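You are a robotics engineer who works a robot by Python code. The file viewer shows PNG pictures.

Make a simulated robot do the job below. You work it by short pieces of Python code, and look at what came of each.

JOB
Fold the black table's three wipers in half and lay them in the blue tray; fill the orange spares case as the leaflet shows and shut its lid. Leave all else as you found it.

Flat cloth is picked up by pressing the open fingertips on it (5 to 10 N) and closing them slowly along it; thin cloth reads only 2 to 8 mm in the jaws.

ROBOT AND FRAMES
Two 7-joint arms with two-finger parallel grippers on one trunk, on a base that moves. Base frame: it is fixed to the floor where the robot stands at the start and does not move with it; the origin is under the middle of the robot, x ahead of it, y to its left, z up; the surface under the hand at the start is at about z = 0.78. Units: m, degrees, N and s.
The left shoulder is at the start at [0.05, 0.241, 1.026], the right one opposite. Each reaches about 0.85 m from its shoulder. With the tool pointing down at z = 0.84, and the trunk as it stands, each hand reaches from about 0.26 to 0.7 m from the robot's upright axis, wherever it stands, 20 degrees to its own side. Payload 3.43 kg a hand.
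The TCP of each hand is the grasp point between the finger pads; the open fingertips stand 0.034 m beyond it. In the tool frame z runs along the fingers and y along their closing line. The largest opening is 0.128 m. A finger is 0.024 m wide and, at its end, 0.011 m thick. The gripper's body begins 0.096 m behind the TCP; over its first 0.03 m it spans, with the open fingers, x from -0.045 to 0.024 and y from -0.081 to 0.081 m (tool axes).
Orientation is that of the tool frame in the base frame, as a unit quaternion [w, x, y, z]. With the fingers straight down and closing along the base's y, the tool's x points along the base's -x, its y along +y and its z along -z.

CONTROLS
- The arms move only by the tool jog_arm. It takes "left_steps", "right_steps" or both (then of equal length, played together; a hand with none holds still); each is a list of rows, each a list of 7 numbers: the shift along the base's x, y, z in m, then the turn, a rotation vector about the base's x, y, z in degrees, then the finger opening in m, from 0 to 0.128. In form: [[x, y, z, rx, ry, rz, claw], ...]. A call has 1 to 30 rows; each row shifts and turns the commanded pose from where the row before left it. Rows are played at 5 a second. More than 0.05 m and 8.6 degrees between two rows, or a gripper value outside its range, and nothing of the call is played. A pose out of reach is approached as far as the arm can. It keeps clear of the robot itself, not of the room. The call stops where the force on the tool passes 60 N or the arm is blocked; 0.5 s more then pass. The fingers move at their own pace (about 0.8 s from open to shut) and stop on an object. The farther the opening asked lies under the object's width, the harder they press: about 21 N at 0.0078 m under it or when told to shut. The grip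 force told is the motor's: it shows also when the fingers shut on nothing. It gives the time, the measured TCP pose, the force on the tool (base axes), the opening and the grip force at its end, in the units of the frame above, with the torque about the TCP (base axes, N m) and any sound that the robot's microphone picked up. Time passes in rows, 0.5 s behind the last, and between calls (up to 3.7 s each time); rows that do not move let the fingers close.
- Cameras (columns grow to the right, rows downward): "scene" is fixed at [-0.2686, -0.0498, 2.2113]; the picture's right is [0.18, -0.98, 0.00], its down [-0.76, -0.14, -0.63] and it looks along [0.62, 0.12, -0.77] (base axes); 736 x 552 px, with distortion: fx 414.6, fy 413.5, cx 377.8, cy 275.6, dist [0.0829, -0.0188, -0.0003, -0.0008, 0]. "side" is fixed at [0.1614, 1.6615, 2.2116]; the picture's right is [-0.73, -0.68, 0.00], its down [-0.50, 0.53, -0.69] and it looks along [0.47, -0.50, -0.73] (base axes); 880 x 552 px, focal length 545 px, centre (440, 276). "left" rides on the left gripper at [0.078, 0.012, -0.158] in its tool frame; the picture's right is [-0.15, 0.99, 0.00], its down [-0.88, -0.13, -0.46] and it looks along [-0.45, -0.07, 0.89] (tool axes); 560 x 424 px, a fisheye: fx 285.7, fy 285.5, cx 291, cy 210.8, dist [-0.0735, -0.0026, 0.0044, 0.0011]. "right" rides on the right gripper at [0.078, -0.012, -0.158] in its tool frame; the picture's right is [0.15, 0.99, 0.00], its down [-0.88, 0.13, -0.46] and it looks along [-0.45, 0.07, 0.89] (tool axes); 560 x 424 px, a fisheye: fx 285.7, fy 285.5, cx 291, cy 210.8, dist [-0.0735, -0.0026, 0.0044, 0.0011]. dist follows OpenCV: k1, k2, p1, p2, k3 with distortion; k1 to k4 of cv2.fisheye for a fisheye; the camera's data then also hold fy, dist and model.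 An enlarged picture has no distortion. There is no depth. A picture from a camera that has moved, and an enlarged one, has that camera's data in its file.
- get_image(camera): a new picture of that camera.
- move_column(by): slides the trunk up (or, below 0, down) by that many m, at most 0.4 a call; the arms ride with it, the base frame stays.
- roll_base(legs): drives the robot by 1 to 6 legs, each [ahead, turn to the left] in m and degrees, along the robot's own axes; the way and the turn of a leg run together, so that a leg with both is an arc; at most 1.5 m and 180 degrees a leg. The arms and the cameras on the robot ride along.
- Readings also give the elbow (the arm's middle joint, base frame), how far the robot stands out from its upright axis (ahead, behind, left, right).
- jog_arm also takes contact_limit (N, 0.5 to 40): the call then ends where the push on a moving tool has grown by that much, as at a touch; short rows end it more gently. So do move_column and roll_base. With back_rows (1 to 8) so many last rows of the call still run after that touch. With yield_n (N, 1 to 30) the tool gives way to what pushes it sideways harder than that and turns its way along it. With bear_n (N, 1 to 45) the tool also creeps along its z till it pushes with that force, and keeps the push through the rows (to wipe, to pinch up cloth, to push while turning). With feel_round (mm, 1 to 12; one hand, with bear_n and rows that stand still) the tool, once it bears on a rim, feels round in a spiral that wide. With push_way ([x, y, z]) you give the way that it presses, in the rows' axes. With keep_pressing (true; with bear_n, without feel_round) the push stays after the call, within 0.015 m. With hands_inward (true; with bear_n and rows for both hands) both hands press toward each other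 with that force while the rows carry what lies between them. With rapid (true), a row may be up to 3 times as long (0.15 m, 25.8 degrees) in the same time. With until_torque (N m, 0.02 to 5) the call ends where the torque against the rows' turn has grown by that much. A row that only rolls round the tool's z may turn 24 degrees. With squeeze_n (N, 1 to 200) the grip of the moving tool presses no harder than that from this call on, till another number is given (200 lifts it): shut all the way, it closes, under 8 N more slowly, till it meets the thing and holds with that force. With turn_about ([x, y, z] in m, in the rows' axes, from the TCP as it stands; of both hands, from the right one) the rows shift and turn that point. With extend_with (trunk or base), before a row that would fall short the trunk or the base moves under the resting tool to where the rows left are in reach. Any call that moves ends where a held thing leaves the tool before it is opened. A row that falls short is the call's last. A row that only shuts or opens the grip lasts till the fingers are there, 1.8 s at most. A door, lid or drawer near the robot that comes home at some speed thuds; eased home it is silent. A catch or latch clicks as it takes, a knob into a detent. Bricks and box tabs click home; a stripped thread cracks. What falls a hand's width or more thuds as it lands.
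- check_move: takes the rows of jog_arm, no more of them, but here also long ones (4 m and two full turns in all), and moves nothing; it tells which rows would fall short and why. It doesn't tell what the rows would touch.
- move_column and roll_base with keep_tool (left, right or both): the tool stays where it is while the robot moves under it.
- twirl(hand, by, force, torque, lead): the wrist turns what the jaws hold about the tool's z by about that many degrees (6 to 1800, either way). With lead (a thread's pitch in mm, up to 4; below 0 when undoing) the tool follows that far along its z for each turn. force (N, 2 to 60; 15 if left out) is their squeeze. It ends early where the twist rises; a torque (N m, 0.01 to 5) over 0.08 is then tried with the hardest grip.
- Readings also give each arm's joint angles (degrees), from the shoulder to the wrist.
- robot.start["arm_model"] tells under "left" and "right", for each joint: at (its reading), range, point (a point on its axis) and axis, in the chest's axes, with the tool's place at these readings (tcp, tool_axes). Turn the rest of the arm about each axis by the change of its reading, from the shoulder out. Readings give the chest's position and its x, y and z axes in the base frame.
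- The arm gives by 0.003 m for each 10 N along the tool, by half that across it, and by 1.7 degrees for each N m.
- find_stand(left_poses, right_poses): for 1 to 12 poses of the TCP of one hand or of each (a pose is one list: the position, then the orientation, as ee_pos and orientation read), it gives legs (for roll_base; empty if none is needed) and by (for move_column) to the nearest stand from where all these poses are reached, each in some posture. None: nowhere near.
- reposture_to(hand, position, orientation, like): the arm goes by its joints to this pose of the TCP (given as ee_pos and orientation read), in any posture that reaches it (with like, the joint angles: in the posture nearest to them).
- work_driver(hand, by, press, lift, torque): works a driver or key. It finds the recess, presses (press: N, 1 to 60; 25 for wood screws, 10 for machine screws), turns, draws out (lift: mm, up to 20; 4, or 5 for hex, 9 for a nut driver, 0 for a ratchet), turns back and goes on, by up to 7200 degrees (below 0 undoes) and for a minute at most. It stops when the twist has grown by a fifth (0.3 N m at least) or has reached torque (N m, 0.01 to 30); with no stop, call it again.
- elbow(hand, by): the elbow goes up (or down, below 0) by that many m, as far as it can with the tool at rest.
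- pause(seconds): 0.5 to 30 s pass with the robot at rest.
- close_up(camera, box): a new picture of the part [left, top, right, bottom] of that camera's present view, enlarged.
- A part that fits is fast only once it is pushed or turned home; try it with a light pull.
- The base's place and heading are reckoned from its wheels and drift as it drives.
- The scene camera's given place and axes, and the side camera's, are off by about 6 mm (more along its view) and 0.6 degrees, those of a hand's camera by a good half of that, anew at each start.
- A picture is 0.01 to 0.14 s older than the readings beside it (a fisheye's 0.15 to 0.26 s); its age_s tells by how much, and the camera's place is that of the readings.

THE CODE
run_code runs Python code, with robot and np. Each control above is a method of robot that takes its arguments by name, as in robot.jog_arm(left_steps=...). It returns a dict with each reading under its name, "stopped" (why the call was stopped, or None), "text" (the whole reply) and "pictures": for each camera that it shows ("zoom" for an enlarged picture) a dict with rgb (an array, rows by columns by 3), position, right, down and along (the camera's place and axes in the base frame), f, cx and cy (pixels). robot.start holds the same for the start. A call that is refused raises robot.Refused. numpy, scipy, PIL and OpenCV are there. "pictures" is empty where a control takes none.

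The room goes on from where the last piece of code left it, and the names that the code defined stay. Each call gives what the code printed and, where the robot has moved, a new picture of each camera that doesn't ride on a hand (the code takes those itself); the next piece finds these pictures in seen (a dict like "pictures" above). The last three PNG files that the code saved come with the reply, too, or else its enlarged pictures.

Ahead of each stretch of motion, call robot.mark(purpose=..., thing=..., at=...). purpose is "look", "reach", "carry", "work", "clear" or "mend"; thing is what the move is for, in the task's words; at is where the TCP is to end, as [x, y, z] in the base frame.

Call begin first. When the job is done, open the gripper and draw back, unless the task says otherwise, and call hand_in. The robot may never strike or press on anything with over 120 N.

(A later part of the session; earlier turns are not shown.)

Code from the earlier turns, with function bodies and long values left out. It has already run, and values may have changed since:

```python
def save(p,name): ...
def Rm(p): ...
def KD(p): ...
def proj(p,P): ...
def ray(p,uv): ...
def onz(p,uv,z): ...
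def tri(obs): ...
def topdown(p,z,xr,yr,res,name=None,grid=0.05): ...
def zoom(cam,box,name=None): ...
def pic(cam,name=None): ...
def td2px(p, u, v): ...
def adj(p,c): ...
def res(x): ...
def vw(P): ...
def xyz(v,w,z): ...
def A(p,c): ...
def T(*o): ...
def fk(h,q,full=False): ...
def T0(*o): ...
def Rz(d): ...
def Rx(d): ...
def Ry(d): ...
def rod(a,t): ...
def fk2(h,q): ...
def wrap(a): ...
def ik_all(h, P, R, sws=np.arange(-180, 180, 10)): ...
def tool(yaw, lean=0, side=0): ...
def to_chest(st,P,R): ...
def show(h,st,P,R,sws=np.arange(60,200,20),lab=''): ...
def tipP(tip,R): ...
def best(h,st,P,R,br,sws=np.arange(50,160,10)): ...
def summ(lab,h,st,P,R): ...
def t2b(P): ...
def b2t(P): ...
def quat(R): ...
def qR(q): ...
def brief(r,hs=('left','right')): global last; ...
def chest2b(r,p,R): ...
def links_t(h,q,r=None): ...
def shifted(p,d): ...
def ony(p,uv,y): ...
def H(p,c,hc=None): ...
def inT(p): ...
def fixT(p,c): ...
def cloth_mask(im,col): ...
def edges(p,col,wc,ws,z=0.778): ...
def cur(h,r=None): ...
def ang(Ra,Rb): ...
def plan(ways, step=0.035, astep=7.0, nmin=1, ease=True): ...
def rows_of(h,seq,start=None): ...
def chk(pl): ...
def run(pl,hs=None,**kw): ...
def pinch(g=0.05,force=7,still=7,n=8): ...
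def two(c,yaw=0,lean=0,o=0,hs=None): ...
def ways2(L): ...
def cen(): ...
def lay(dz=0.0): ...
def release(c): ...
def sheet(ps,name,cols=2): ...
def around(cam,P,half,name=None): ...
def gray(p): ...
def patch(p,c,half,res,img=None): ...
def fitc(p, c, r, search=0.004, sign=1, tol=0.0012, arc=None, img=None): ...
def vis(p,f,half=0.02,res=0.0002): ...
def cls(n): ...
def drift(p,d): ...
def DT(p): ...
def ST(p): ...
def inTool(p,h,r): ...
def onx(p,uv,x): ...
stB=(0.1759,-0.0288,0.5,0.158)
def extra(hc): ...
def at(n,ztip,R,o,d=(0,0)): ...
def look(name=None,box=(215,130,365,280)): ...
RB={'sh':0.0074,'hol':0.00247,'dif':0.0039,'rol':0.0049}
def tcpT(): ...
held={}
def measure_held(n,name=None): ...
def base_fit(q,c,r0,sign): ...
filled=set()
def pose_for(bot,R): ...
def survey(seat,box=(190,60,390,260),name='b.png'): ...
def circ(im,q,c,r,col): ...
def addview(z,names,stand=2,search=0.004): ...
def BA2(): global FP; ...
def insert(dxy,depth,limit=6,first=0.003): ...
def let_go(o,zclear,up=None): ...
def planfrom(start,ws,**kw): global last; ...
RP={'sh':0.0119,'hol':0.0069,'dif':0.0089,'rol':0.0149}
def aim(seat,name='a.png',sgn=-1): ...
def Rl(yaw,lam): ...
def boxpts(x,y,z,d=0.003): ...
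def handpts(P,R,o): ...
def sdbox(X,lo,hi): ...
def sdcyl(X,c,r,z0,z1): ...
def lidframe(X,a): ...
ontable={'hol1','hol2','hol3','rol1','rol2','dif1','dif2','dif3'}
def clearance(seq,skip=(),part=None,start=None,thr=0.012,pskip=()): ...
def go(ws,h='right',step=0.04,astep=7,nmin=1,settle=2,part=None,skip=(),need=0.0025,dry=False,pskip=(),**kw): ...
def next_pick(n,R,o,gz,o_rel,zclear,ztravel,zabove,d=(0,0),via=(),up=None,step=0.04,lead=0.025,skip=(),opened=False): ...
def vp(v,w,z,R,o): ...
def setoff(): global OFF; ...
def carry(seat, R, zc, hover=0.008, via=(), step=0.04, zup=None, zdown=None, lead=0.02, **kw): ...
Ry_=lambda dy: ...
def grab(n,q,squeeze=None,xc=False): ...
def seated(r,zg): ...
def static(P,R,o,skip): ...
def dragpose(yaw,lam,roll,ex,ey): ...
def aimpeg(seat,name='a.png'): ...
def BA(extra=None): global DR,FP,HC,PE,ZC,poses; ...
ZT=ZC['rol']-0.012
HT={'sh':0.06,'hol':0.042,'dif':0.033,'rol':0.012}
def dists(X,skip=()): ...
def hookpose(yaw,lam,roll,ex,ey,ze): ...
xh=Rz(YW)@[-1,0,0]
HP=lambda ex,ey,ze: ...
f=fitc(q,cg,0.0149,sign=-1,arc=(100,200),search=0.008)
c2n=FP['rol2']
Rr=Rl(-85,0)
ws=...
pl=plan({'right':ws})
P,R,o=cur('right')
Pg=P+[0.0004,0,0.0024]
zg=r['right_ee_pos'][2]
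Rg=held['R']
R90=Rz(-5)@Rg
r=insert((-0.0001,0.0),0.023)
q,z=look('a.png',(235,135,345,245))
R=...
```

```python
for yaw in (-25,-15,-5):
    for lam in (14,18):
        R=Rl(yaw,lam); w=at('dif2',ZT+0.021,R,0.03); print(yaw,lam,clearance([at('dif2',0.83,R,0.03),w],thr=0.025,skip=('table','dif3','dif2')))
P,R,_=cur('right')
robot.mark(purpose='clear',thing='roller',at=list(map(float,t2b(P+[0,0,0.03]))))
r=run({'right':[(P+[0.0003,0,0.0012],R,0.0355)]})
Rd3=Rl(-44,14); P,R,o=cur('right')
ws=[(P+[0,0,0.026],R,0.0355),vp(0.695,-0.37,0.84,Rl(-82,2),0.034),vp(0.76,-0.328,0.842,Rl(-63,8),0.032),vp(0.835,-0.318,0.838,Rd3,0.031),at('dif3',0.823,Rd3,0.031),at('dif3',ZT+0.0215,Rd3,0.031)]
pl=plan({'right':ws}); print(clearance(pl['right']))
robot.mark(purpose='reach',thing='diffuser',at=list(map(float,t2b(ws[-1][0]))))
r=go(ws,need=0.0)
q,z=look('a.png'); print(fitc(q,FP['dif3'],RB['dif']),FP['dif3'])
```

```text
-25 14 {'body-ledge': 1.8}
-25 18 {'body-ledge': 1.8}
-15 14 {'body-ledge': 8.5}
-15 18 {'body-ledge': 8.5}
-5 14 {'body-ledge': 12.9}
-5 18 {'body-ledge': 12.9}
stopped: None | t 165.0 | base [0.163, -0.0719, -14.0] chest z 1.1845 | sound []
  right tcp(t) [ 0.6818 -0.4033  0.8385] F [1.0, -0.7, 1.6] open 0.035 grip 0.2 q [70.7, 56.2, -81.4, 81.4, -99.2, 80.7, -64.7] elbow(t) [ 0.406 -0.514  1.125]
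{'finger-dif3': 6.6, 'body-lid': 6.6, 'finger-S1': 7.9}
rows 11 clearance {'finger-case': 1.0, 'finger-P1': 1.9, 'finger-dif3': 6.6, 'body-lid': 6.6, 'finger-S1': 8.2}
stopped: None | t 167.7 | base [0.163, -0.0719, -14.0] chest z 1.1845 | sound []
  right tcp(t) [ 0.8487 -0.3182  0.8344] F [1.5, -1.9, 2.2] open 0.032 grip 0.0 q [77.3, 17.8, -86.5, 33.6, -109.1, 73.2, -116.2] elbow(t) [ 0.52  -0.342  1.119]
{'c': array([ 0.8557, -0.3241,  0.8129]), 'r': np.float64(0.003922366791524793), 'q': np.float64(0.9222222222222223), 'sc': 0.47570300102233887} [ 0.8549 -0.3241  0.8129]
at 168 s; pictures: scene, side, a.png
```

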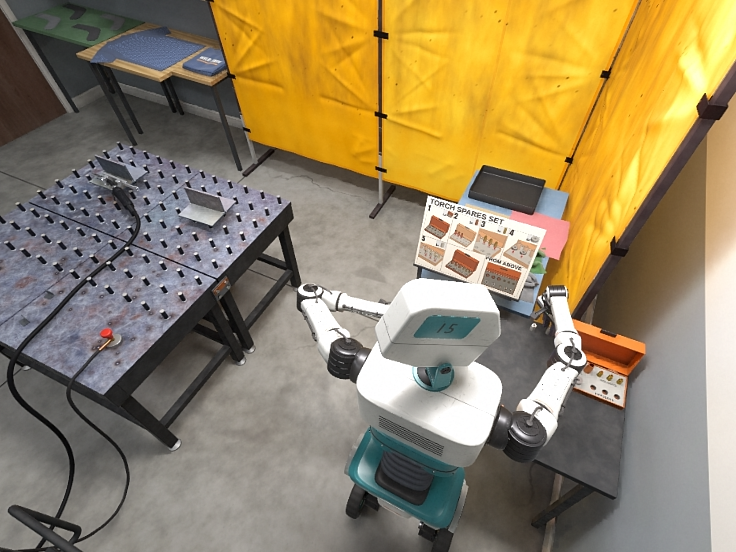

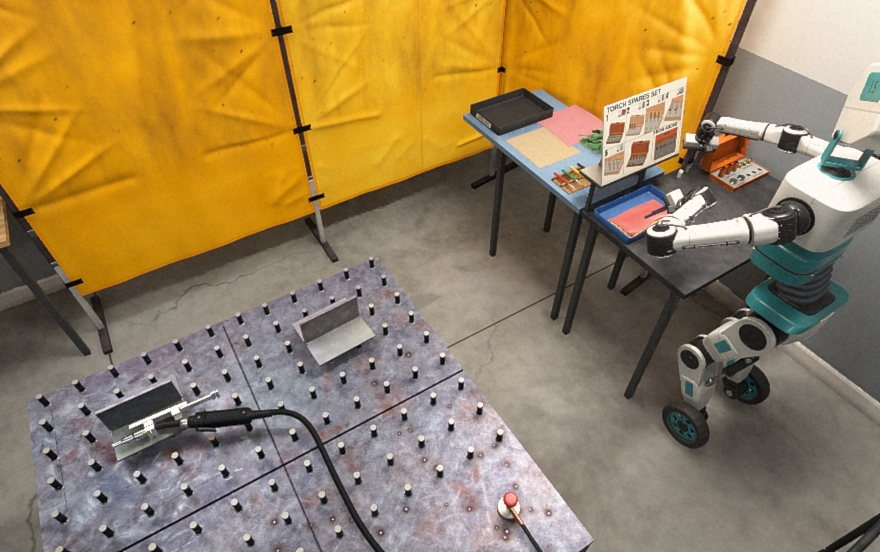

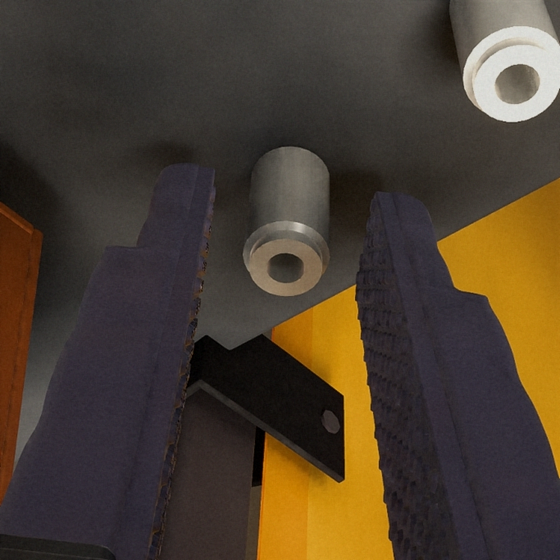

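```python
r=grab('dif3',q,squeeze=14); q,z=measure_held('dif3','b.png'); zg=r['right_ee_pos'][2]
Rg=held['R']; Ry_=lambda dy: Rz(dy)@Rg
r=carry('D3',Ry_(-44),0.835,via=[(0.755,-0.325,0.834,Ry_(-22)),(0.688,-0.385,0.835,Ry_(-42)),(0.681,-0.49,0.835,Ry_(-44))],zup=0.802,zdown=0.818)
s,b,fh,fb=aim('D3',sgn=-1)
```

```text
off (tool y) mm 0.3 part - map [ 0.75 -0.02  0.  ] q 0.9222222222222223
stopped: None | t 169.3 | base [0.163, -0.0719, -14.0] chest z 1.1845 | sound []
  right tcp(t) [ 0.8487 -0.3183  0.8344] F [1.1, -1.4, 2.4] open 0.017 grip 12.7 q [77.3, 17.9, -86.5, 33.8, -109.1, 73.2, -116.2] elbow(t) [ 0.519 -0.343  1.119]
held top [ 0.8557 -0.3243  0.8129] q 0.7444444444444445 in tool [-3.6222  0.6108 23.033 ] [ 4.352   0.6182 55.0251]
rows 15 clearance {'body-lid': 6.8, 'part-case': 8.0}
stopped: None | t 172.8 | base [0.163, -0.0719, -14.0] chest z 1.1845 | sound []
  right tcp(t) [ 0.6807 -0.5731  0.8622] F [1.5, -2.1, 0.4] open 0.017 grip 12.9 q [74.5, 62.1, -83.9, 68.7, -108.1, 82.1, -82.7] elbow(t) [ 0.384 -0.532  1.143]
   D1 [-0.59 -0.09] 19.41;   D2 [-0.6  -0.07] 19.41;
 seat by neighbours [ 0.6813 -0.5819  0.7999]
 top slip [-0.55  0.86  0.  ] 0.88 foot by model [ 0.6813 -0.5822  0.8078] axis [0.0053 0.0005 1.    ]
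 rim arc {'c': array([ 0.6814, -0.582 ,  0.7999]), 'r': np.float64(0.009733601099204224), 'q': np.float64(1.0), 'sc': 0.5}
 foot arc {'c': array([ 0.6809, -0.582 ,  0.8078]), 'r': np.float64(0.008984850185315042), 'q': np.float64(1.0), 'sc': 0.5}
 correction [-0.    0.34]
at 173 s; pictures: scene, side, b.png, a.png
```

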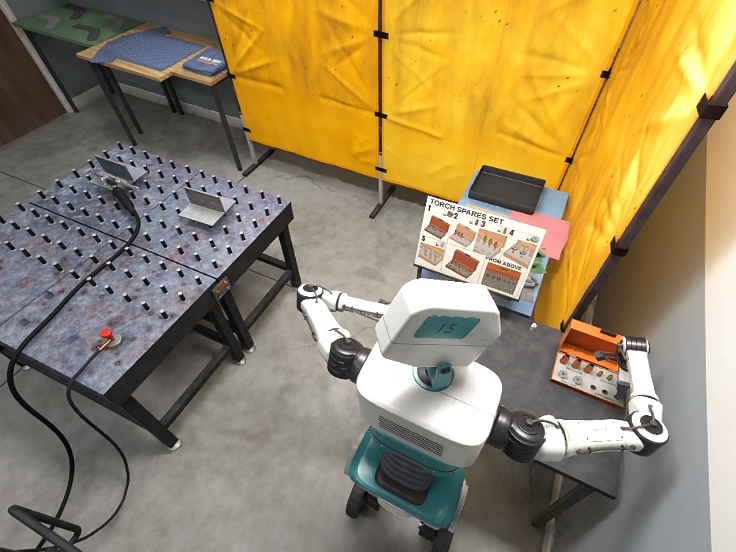

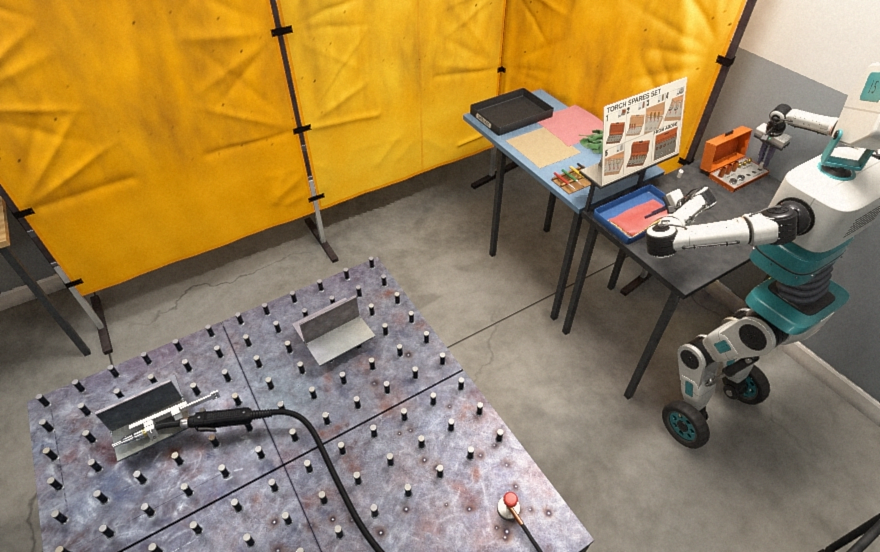

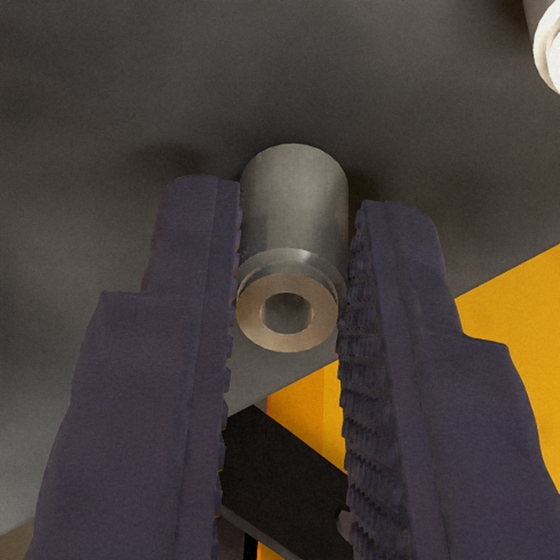

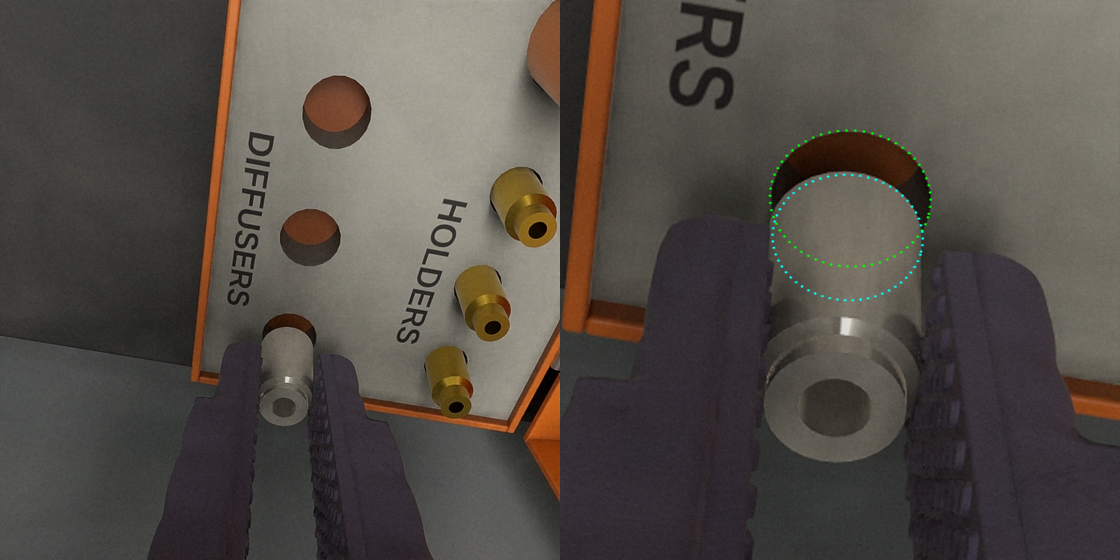

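```python
r=insert((0.0004,0.0),0.025); assert seated(r,zg)<5.2
look('c.png',(235,125,345,235)); filled.add('D3')
Rd2=Rl(-10,13)
seq,w0=let_go(0.028,0.828); run({'right':seq[:1]})
R=cur('right')[1]
ws=[w0,vp(0.68,-0.54,0.838,R,0.03),vp(0.682,-0.40,0.84,Rl(-70,13),0.031),vp(0.735,-0.315,0.84,Rl(-42,13),0.031),vp(0.82,-0.272,0.836,Rd2,0.031),at('dif2',0.822,Rd2,0.031),at('dif2',ZT+0.0215,Rd2,0.031)]
robot.mark(purpose='reach',thing='diffuser',at=list(map(float,t2b(ws[-1][0]))))
r=go(ws,need=0.0015,astep=7.5)
q,z=look('a.png'); print(fitc(q,FP['dif2'],RB['dif']),FP['dif2'])
```

```text
stopped: None | t 174.7 | base [0.163, -0.0719, -14.0] chest z 1.1846 | sound []
  right tcp(t) [ 0.6813 -0.5733  0.8384] F [1.7, -1.2, 1.8] open 0.017 grip 12.3 q [72.1, 60.8, -84.4, 66.6, -108.3, 79.0, -82.6] elbow(t) [ 0.387 -0.528  1.134]
went down 23.8 of 25.0 lateral [ 0.66 -0.14]
TCP above its grasp height, mm 4.0
stopped: None | t 175.4 | base [0.163, -0.0719, -14.0] chest z 1.1845 | sound []
  right tcp(t) [ 0.6814 -0.5731  0.8383] F [2.2, -1.3, 0.0] open 0.028 grip 0.0 q [72.1, 60.8, -84.4, 66.7, -108.3, 79.0, -82.5] elbow(t) [ 0.387 -0.528  1.134]
rows 17 clearance {'finger-case': 2.4, 'finger-D3': 4.8, 'finger-dif2': 6.6, 'body-ledge': 10.9}
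stopped: None | t 179.3 | base [0.163, -0.0719, -14.0] chest z 1.1843 | sound []
  right tcp(t) [ 0.8368 -0.2643  0.835 ] F [1.0, -0.3, 2.3] open 0.031 grip 0.0 q [76.5, 22.9, -86.5, 48.6, -106.1, 70.2, -141.5] elbow(t) [ 0.512 -0.369  1.117]
{'c': array([ 0.8456, -0.2668,  0.8129]), 'r': np.float64(0.003932089643293353), 'q': np.float64(0.7888888888888889), 'sc': 0.41349026560783386} [ 0.8445 -0.2662  0.8129]
at 179 s; pictures: scene, side, c.png, a.png
```

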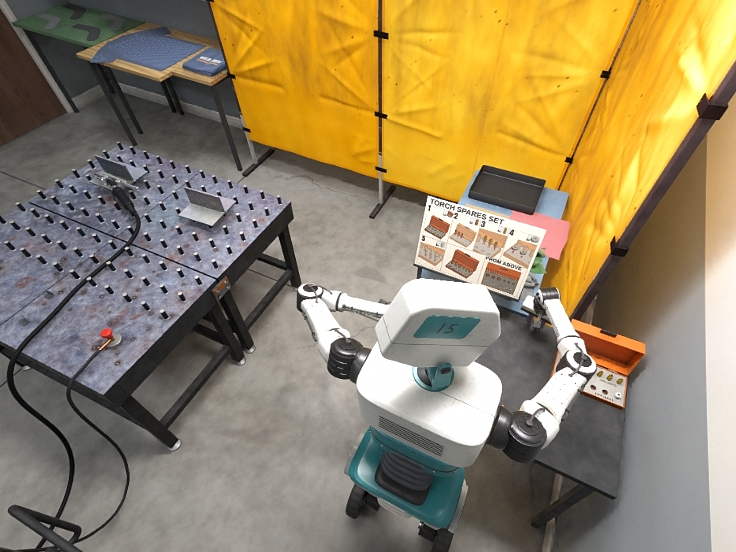

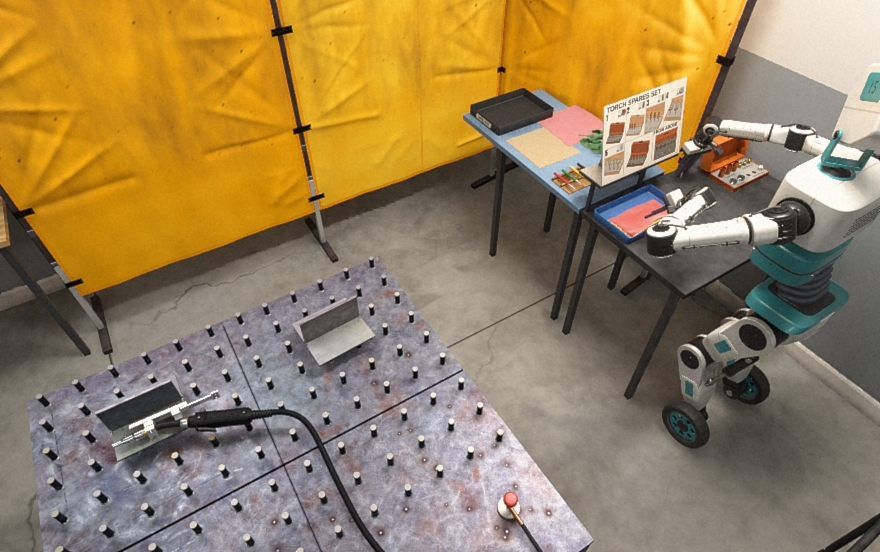

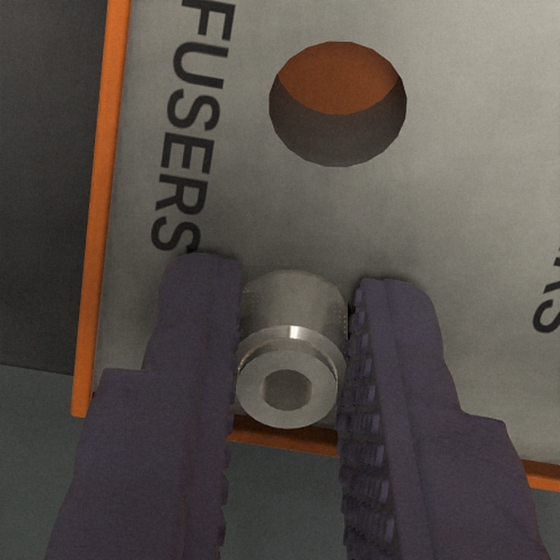

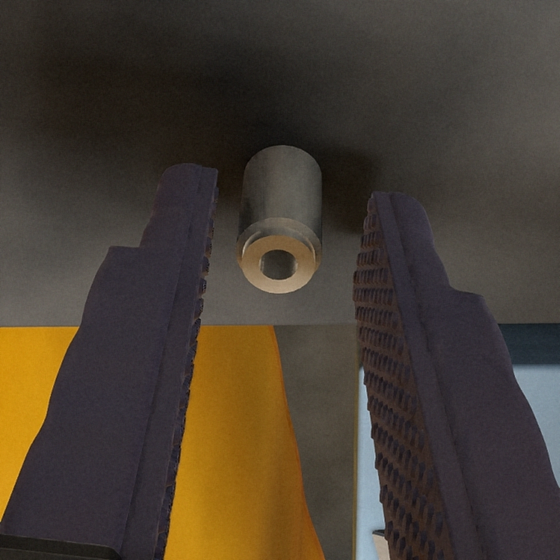

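```python
print(cur('right'), FP, filled, ontable)
```

```text
(array([ 0.8368, -0.2643,  0.835 ]), array([[-0.9596,  0.1755,  0.2201],
       [ 0.1719,  0.9845, -0.0354],
       [-0.2229,  0.0039, -0.9748]]), 0.031) {'S1': array([ 0.7393, -0.3961,  0.7999]), 'S2': array([ 0.7394, -0.437 ,  0.7999]), 'S3': array([ 0.7395, -0.4779,  0.7999]), 'H1': array([ 0.7396, -0.5178,  0.7999]), 'H2': array([ 0.7397, -0.5497,  0.7999]), 'H3': array([ 0.7398, -0.5817,  0.7999]), 'D1': array([ 0.6817, -0.506 ,  0.7999]), 'D2': array([ 0.6818, -0.5439,  0.7999]), 'D3': array([ 0.6819, -0.5818,  0.7999]), 'sh1': array([ 0.6538, -0.1938,  0.8399]), 'sh2': array([ 0.6451, -0.2824,  0.8399]), 'sh3': array([ 0.644 , -0.3281,  0.8399]), 'dif1': array([ 0.7525, -0.1148,  0.8129]), 'dif2': array([ 0.8445, -0.2662,  0.8129]), 'dif3': array([ 0.8549, -0.3241,  0.8129]), 'rol1': array([ 0.7735, -0.2928,  0.792 ]), 'hol1': array([ 0.8188, -0.3135,  0.8219]), 'hol2': array([ 0.7576, -0.3345,  0.8219]), 'hol3': array([ 0.697 , -0.2997,  0.8219]), 'rol2': array([ 0.7768, -0.3135,  0.792 ]), 'P1': array([ 0.6811, -0.4029,  0.7999]), 'P2': array([ 0.6812, -0.4529,  0.7999])} {'S1', 'D3', 'S2', 'P1', 'H2', 'S3', 'H3', 'P2', 'H1'} {'dif2', 'dif1'}
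at 179 s; pictures: none, as the robot has not moved
```

```python
robot.mark(purpose='reach',thing='diffuser',at=list(map(float,t2b(cur('right')[0]))))
q,z=look(None,(235,140,345,250))
r=grab('dif2',q); q,z=measure_held('dif2','a.png'); zg=r['right_ee_pos'][2]; Rg=held['R']
pl=carry('D2',Rz(-78)@Rg,0.835,via=[(0.755,-0.30,0.834,Rz(-25)@Rg),(0.688,-0.385,0.835,Rz(-70)@Rg),(0.681,-0.49,0.835,Rz(-78)@Rg)],zup=0.802,zdown=0.818,dry=True,need=-1)
```

```text
off (tool y) mm -1.4 part - map [ 1.1  -0.62  0.  ] q 0.7222222222222222
stopped: None | t 180.8 | base [0.163, -0.0719, -14.0] chest z 1.1843 | sound []
  right tcp(t) [ 0.8365 -0.2658  0.835 ] F [1.0, -1.1, 1.6] open 0.017 grip 11.8 q [76.5, 23.3, -86.5, 49.0, -106.2, 70.1, -141.4] elbow(t) [ 0.511 -0.371  1.117]
held top [ 0.8458 -0.267   0.8129] q 0.6444444444444445 in tool [-4.176   0.3854 23.5993] [ 3.1721  0.2564 55.7407]
rows 18 clearance {'part-case': 8.0}
at 181 s; pictures: scene, side, a.png
```

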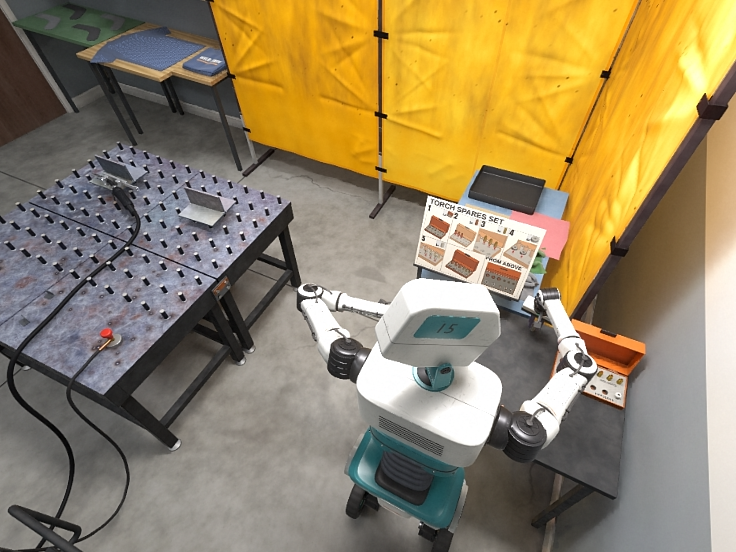

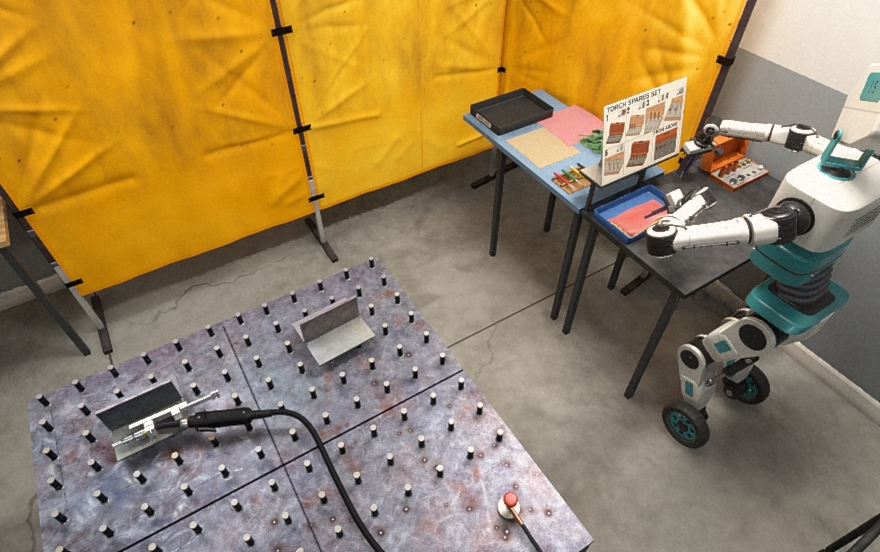

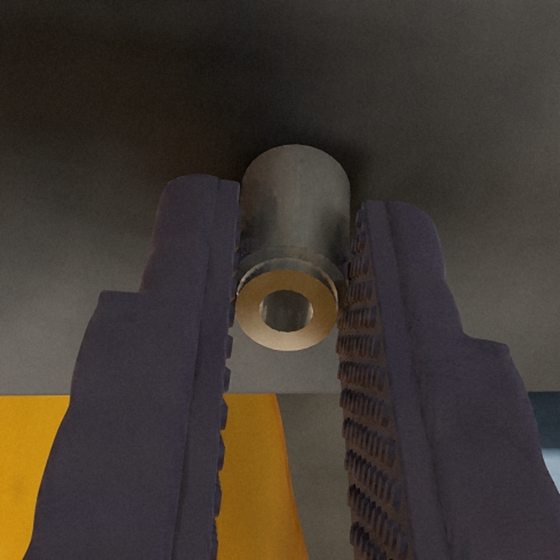

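```python
r=carry('D2',Rz(-78)@Rg,0.835,via=[(0.755,-0.30,0.834,Rz(-25)@Rg),(0.688,-0.385,0.835,Rz(-70)@Rg),(0.681,-0.49,0.835,Rz(-78)@Rg)],zup=0.802,zdown=0.818)
s,b,fh,fb=aim('D2')
```

```text
rows 18 clearance {'part-case': 8.0}
stopped: None | t 184.9 | base [0.163, -0.0719, -14.0] chest z 1.1848 | sound []
  right tcp(t) [ 0.6805 -0.535   0.8624] F [0.7, -0.9, 1.7] open 0.017 grip 12.8 q [75.5, 61.7, -85.5, 74.7, -107.5, 82.9, -76.4] elbow(t) [ 0.386 -0.53   1.145]
   D1 [-0.27 -0.34] 19.43;
 seat by neighbours [ 0.6815 -0.5443  0.7999]
 top slip [-0.33  1.73  0.  ] 0.94 foot by model [ 0.6813 -0.5447  0.8074] axis [0.001  0.0059 1.    ]
 rim arc {'c': array([ 0.6812, -0.5444,  0.7999]), 'r': np.float64(0.009765798689433768), 'q': np.float64(1.0), 'sc': 0.5}
 foot arc {'c': array([ 0.6816, -0.5434,  0.8074]), 'r': np.float64(0.008962810790784075), 'q': np.float64(1.0), 'sc': 0.468077152967453}
 correction [0.25 0.41]
at 185 s; pictures: scene, side, a.png
```

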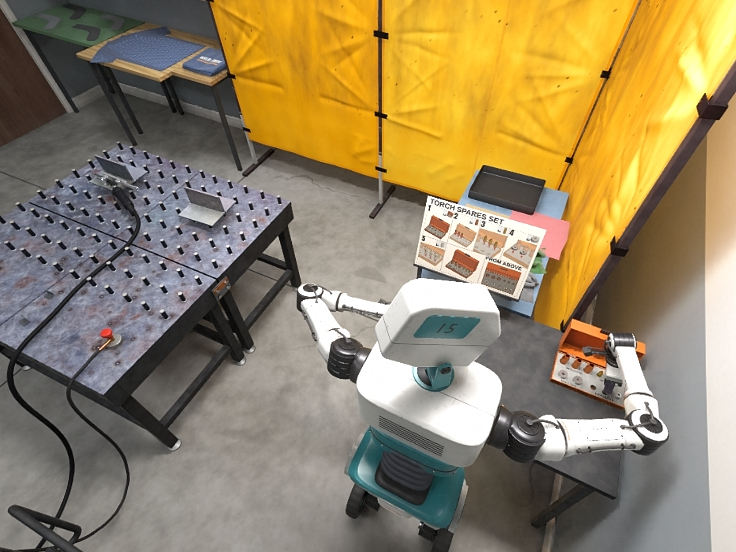

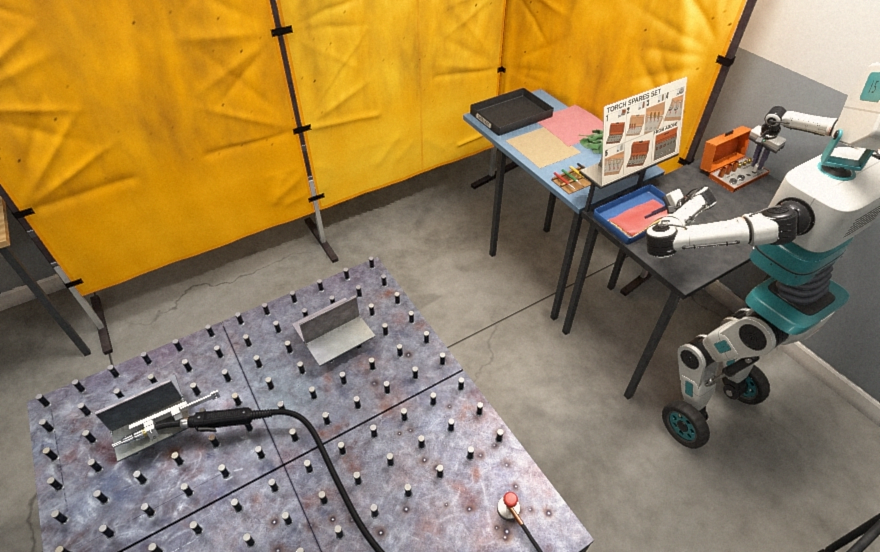

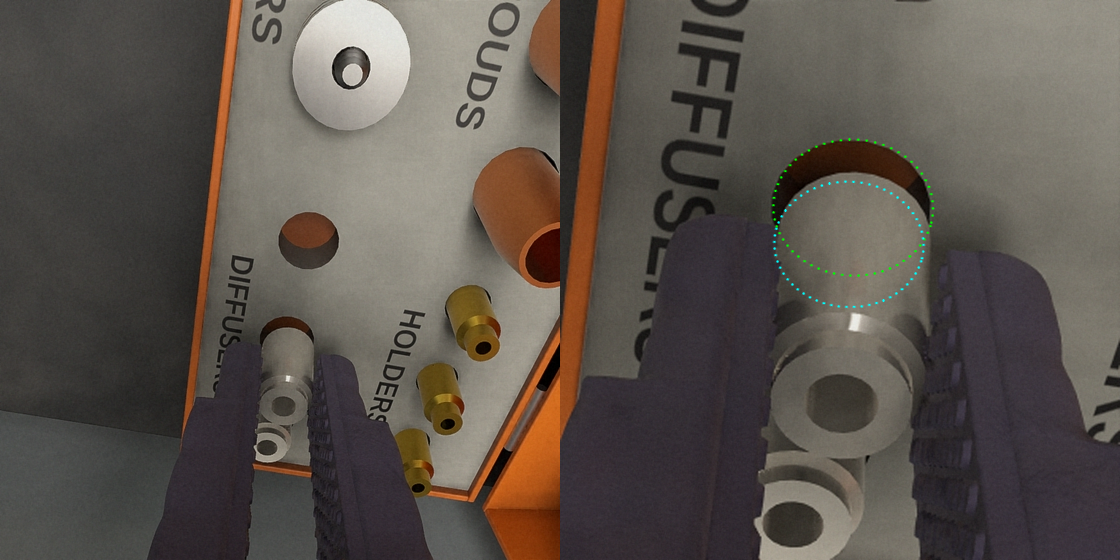

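```python
dxy=(fh['c']-fb['c'])[:2]; print(dxy*1000)
r=insert(dxy,0.025); seated(r,zg); q,z=look('a.png',(215,110,365,260))
```

```text
[-0.3817 -0.9857]
stopped: None | t 186.7 | base [0.163, -0.0719, -14.0] chest z 1.1848 | sound []
  right tcp(t) [ 0.6803 -0.5355  0.839 ] F [-0.1, -1.7, 3.6] open 0.017 grip 12.2 q [73.0, 60.7, -86.0, 73.1, -108.0, 79.9, -76.2] elbow(t) [ 0.388 -0.528  1.137]
went down 23.4 of 25.0 lateral [-0.29 -0.49]
TCP above its grasp height, mm 4.0
at 187 s; pictures: scene, side, a.png
```

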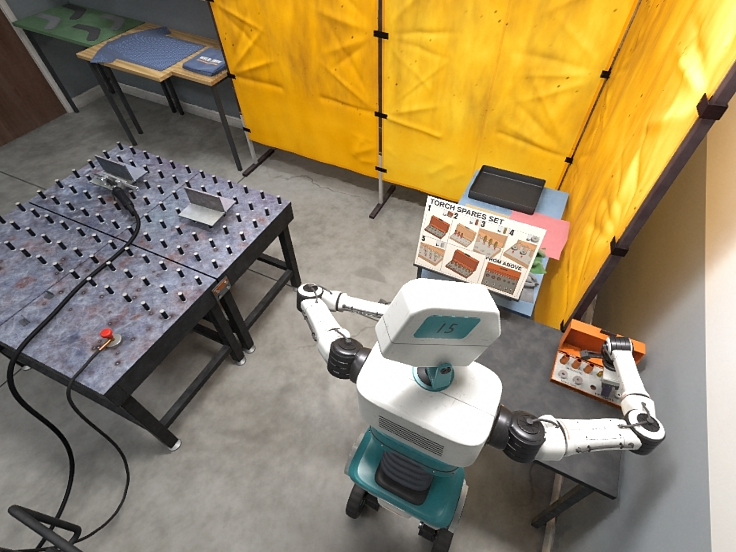

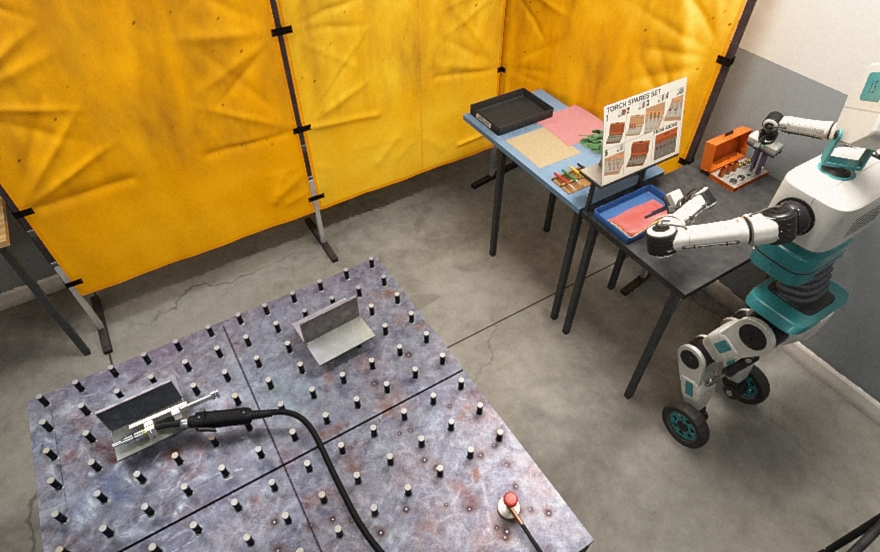

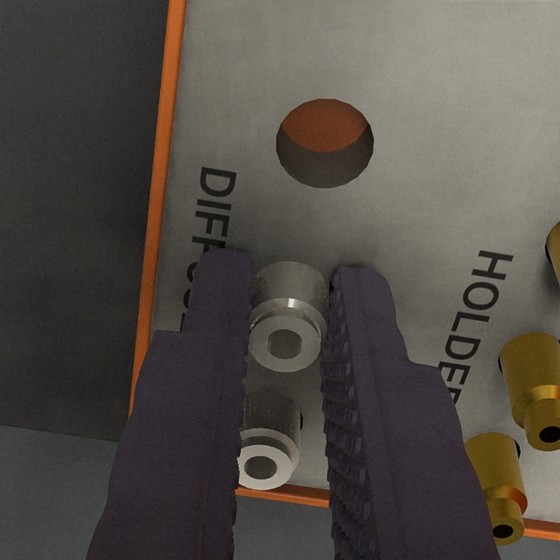

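```python
filled.add('D2')
print(HT,RP,FP['dif1'])
R1=Rl(-85,0)
seq,w0=let_go(0.028,0.828)
Rc=cur('right')[1]
ws=[w0, vp(0.682,-0.515,0.838,Rl(-88,12),0.028), vp(0.688,-0.39,0.846,Rl(-87,9),0.029), vp(0.735,-0.19,0.845,Rl(-85,2),0.031), vp(0.750,-0.128,0.834,R1,0.031), at('dif1',0.822,R1,0.031), at('dif1',ZT+0.0215,R1,0.031)]
pl=go(ws,dry=True,need=-1)
for w in ws: summ('w','right',stB,w[0],w[1])
print(cur('left'))
```

```text
{'sh': 0.06, 'hol': 0.042, 'dif': 0.033, 'rol': 0.012} {'sh': 0.0119, 'hol': 0.007, 'dif': 0.0089, 'rol': 0.0149} [ 0.7525 -0.1148  0.8129]
rows 14 clearance {'finger-D2': -1.6, 'finger-case': 3.2, 'finger-dif1': 6.6}
w right sw 60 150 best 80 [  85.   62. -100.   76. -102.   78.  -75.] m 37 elbow w min -0.533
w right sw 60 150 best 80 [  87.   61. -101.   79. -100.   80.  -72.] m 35 elbow w min -0.531
w right sw 50 130 best 80 [  90.   52. -104.   87.  -97.   82.  -56.] m 33 elbow w min -0.502
w right sw 50 150 best 80 [  89.   25. -102.   71.  -88.   79.  -48.] m 36 elbow w min -0.383
w right sw 50 150 best 80 [  88.   15. -102.   61.  -86.   78.  -49.] m 37 elbow w min -0.329
w right sw 50 150 best 80 [  86.   12. -103.   57.  -86.   77.  -49.] m 35 elbow w min -0.314
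w right sw 50 150 best 90 [ 79.  12. -93.  56. -96.  80. -50.] m 35 elbow w min -0.31
(array([0.621 , 0.1642, 0.8953]), array([[-0.0023,  0.8041,  0.5945],
       [ 1.    ,  0.0016,  0.0018],
       [ 0.0005,  0.5945, -0.8041]]), 0.0295)
at 187 s; pictures: scene, side
```

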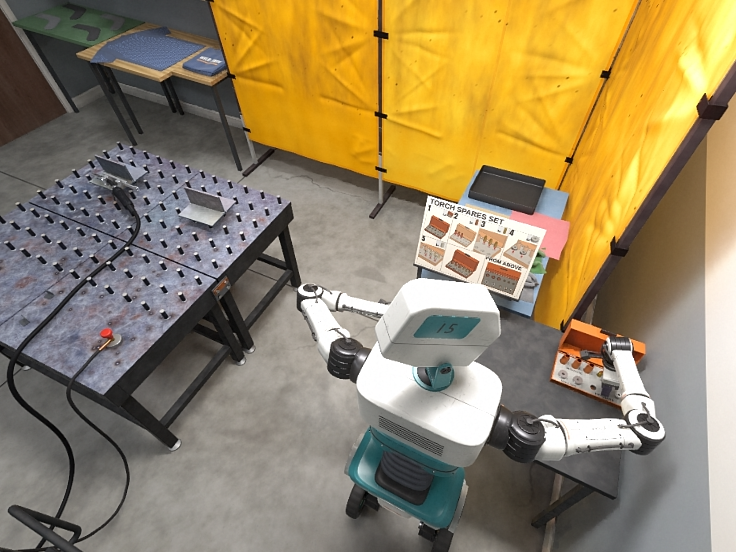

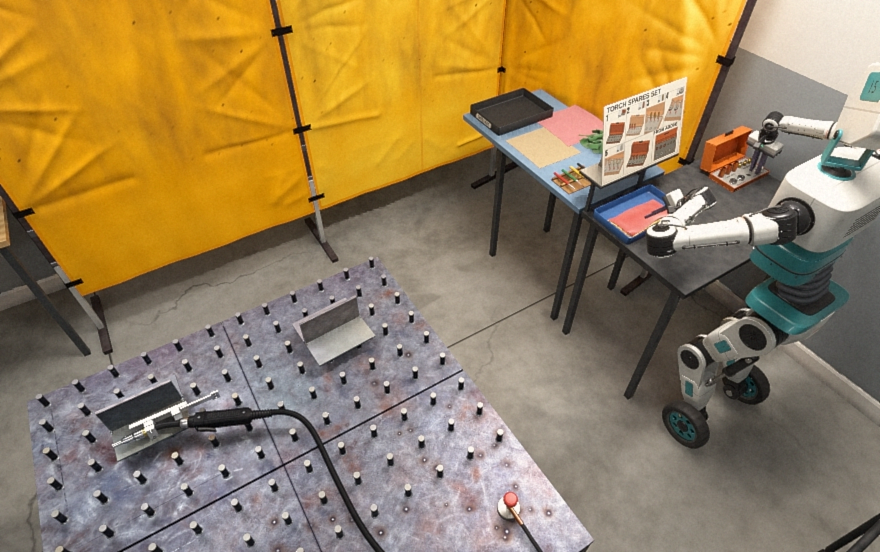

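```python
for lam in (0,6,10):
    Rp=Rl(-88,lam); P=tipP([0.6817,-0.506,0.8055],Rp); summ(f'D1 lam{lam}','right',stB,P,Rp); print(static(P,Rp,0.028,()))
    Rp=Rl(-85,lam); P=at('dif1',ZT+0.0215,Rp,0.031)[0]; summ(f'dif1 lam{lam}','right',stB,P,Rp); print(static(P,Rp,0.031,('dif1',)))
```

```text
D1 lam0 right sw 50 150 best 80 [ 81.  62. -97.  70. -89.  74. -83.] m 41 elbow w min -0.531
(np.float64(0.003989997120469546), 'f-case')
dif1 lam0 right sw 50 150 best 90 [ 79.  12. -93.  56. -96.  80. -50.] m 35 elbow w min -0.31
(np.float64(0.012572136751686669), 'b-ledge')
D1 lam6 right sw 50 150 best 80 [ 81.  61. -98.  74. -96.  75. -76.] m 40 elbow w min -0.529
(np.float64(0.003977699354567377), 'f-case')
dif1 lam6 right sw 50 150 best 90 [  79.    7.  -94.   52. -100.   84.  -48.] m 30 elbow w min -0.287
(np.float64(0.013768406219704654), 'b-ledge')
D1 lam10 right sw 50 150 best 80 [  81.   60.  -98.   77. -101.   77.  -72.] m 38 elbow w min -0.527
(np.float64(0.003491012407702554), 'f-case')
dif1 lam10 right sw 50 150 best 90 [  79.    4.  -94.   50. -103.   86.  -47.] m 27 elbow w min -0.27
(np.float64(0.014572715708116357), 'b-ledge')
at 187 s; pictures: none, as the robot has not moved
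```

```python
seq,w0=let_go(0.028,0.828)
run({'right':seq[:1]})
ws[0]=w0
robot.mark(purpose='reach',thing='diffuser',at=list(map(float,t2b(ws[-1][0]))))
r=go(ws,need=0.0015)
q,z=look('a.png',(235,140,345,250)); print(fitc(q,FP['dif1'],RB['dif']))
```

```text
stopped: None | t 187.4 | base [0.1631, -0.0719, -14.0] chest z 1.1847 | sound []
  right tcp(t) [ 0.6801 -0.5353  0.8387] F [0.7, -1.2, 1.0] open 0.028 grip 0.1 q [73.0, 60.7, -86.1, 73.2, -108.1, 79.9, -76.1] elbow(t) [ 0.388 -0.528  1.137]
rows 14 clearance {'finger-case': 2.7, 'finger-D2': 3.8, 'finger-dif1': 6.6}
stopped: None | t 190.8 | base [0.163, -0.0719, -14.0] chest z 1.1847 | sound []
  right tcp(t) [ 0.7526 -0.1154  0.8356] F [1.8, 0.9, 0.4] open 0.031 grip 0.1 q [75.0, 11.4, -83.9, 55.0, -103.8, 83.8, -51.2] elbow(t) [ 0.523 -0.309  1.107]
{'c': array([ 0.7527, -0.1142,  0.8129]), 'r': np.float64(0.003921455203403125), 'q': np.float64(1.0), 'sc': 0.4960956871509552}
at 191 s; pictures: scene, side, a.png
```

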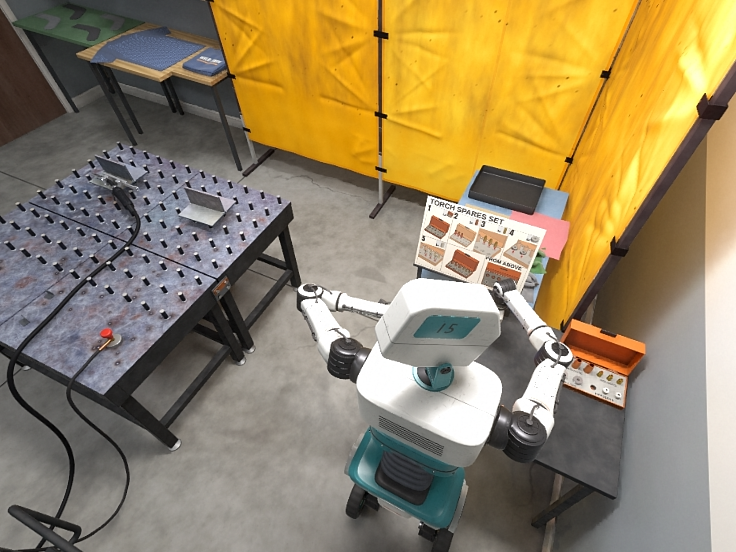

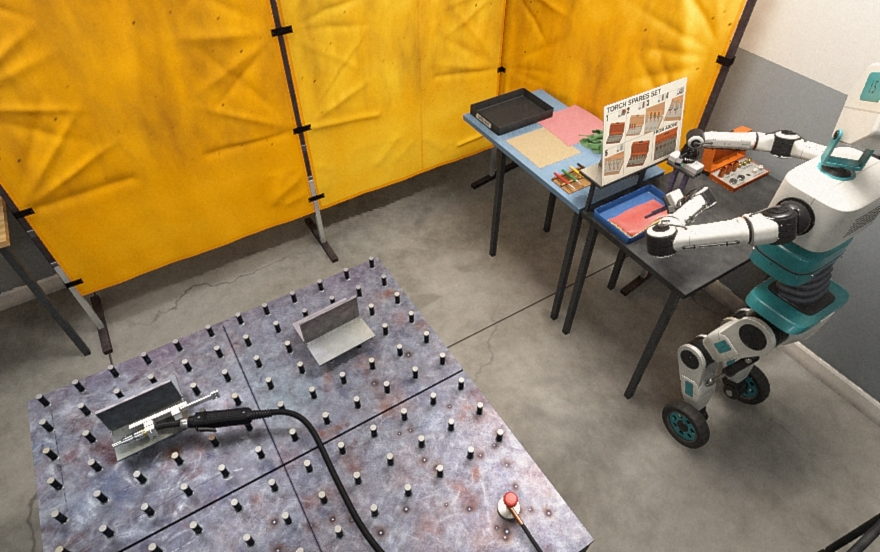

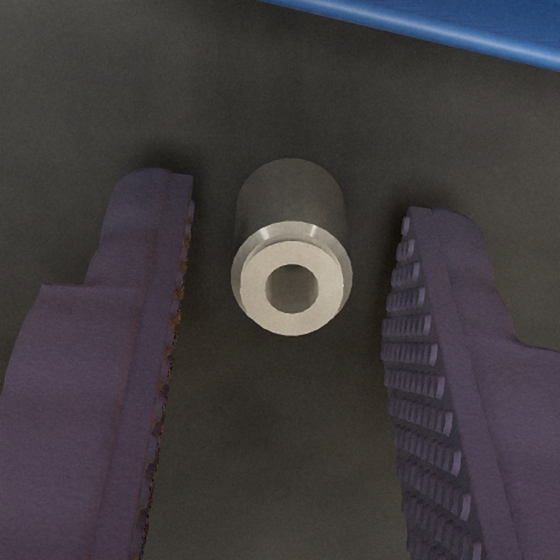

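```python
r=grab('dif1',q); q,z=measure_held('dif1','a.png'); zg=r['right_ee_pos'][2]; Rg=held['R']
args=dict(via=[(0.72,-0.25,0.836,Rz(-1)@Rg),(0.686,-0.385,0.836,Rz(-3)@Rg),(0.6817,-0.455,0.835,Rz(-3)@Rg)],zup=0.802,zdown=0.818)
pl=carry('D1',Rz(-3)@Rg,0.835,**args,dry=True,need=-1)
```

```text
off (tool y) mm -0.18 part - map [0.25 0.66 0.  ] q 1.0
stopped: None | t 192.4 | base [0.163, -0.0719, -14.0] chest z 1.1847 | sound []
  right tcp(t) [ 0.7525 -0.1156  0.8353] F [1.6, 0.8, 0.6] open 0.017 grip 12.5 q [75.0, 11.5, -83.9, 55.0, -103.8, 83.8, -51.2] elbow(t) [ 0.523 -0.309  1.107]
held top [ 0.7525 -0.1143  0.8129] q 0.9333333333333333 in tool [ 1.2329  0.0861 22.3775] [ 1.1322  0.0008 55.3481]
rows 14 clearance {'part-case': 8.0}
at 192 s; pictures: scene, side, a.png
```

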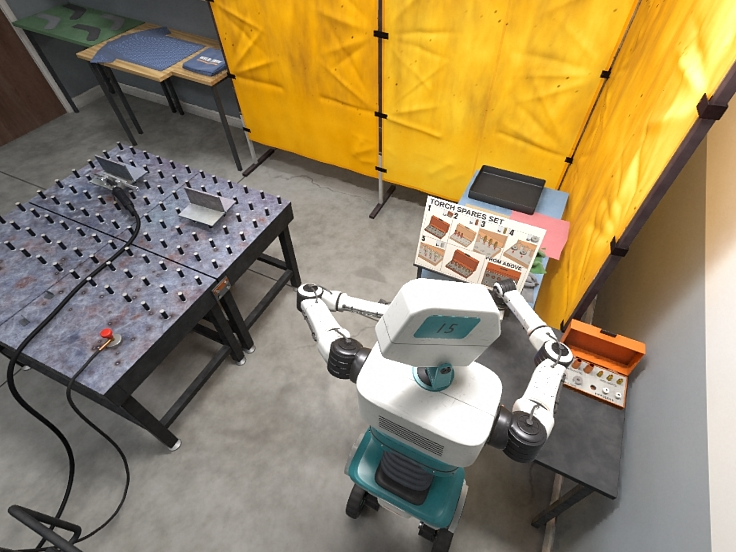

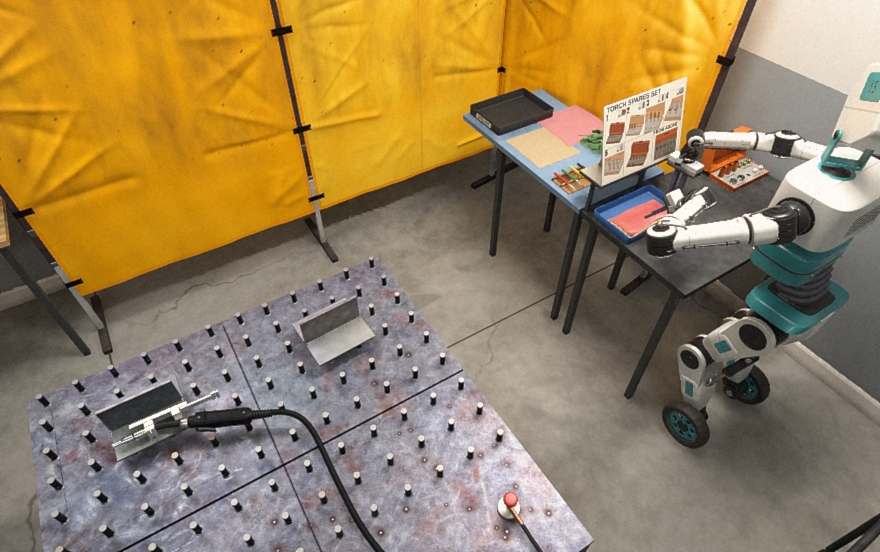

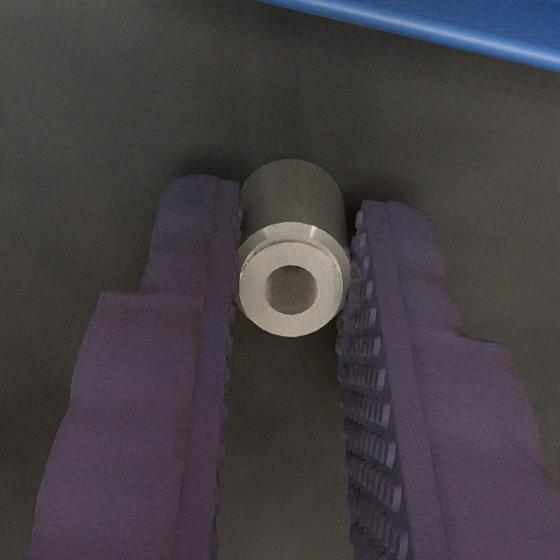

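```python
r=carry('D1',Rz(-3)@Rg,0.835,**args)
s,b,fh,fb=aim('D1')
```

```text
rows 14 clearance {'part-case': 8.0}
stopped: None | t 195.7 | base [0.163, -0.0719, -14.0] chest z 1.1847 | sound []
  right tcp(t) [ 0.6815 -0.5071  0.8634] F [1.5, -2.1, 0.8] open 0.017 grip 12.3 q [71.9, 61.5, -78.2, 70.1, -96.8, 83.3, -83.5] elbow(t) [ 0.385 -0.53   1.137]

 seat by neighbours [ 0.6817 -0.506   0.7999]
 top slip [ 0.11 -0.09  0.  ] 0.89 foot by model [ 0.6813 -0.5062  0.808 ] axis [0.0049 0.0063 1.    ]
 rim arc {'c': array([ 0.6812, -0.5062,  0.7999]), 'r': np.float64(0.009729612748914844), 'q': np.float64(1.0), 'sc': 0.5}
 foot arc {'c': array([ 0.6816, -0.5066,  0.808 ]), 'r': np.float64(0.008980736863950676), 'q': np.float64(1.0), 'sc': 0.5}
 correction [0.37 0.14]
at 196 s; pictures: scene, side, a.png
```

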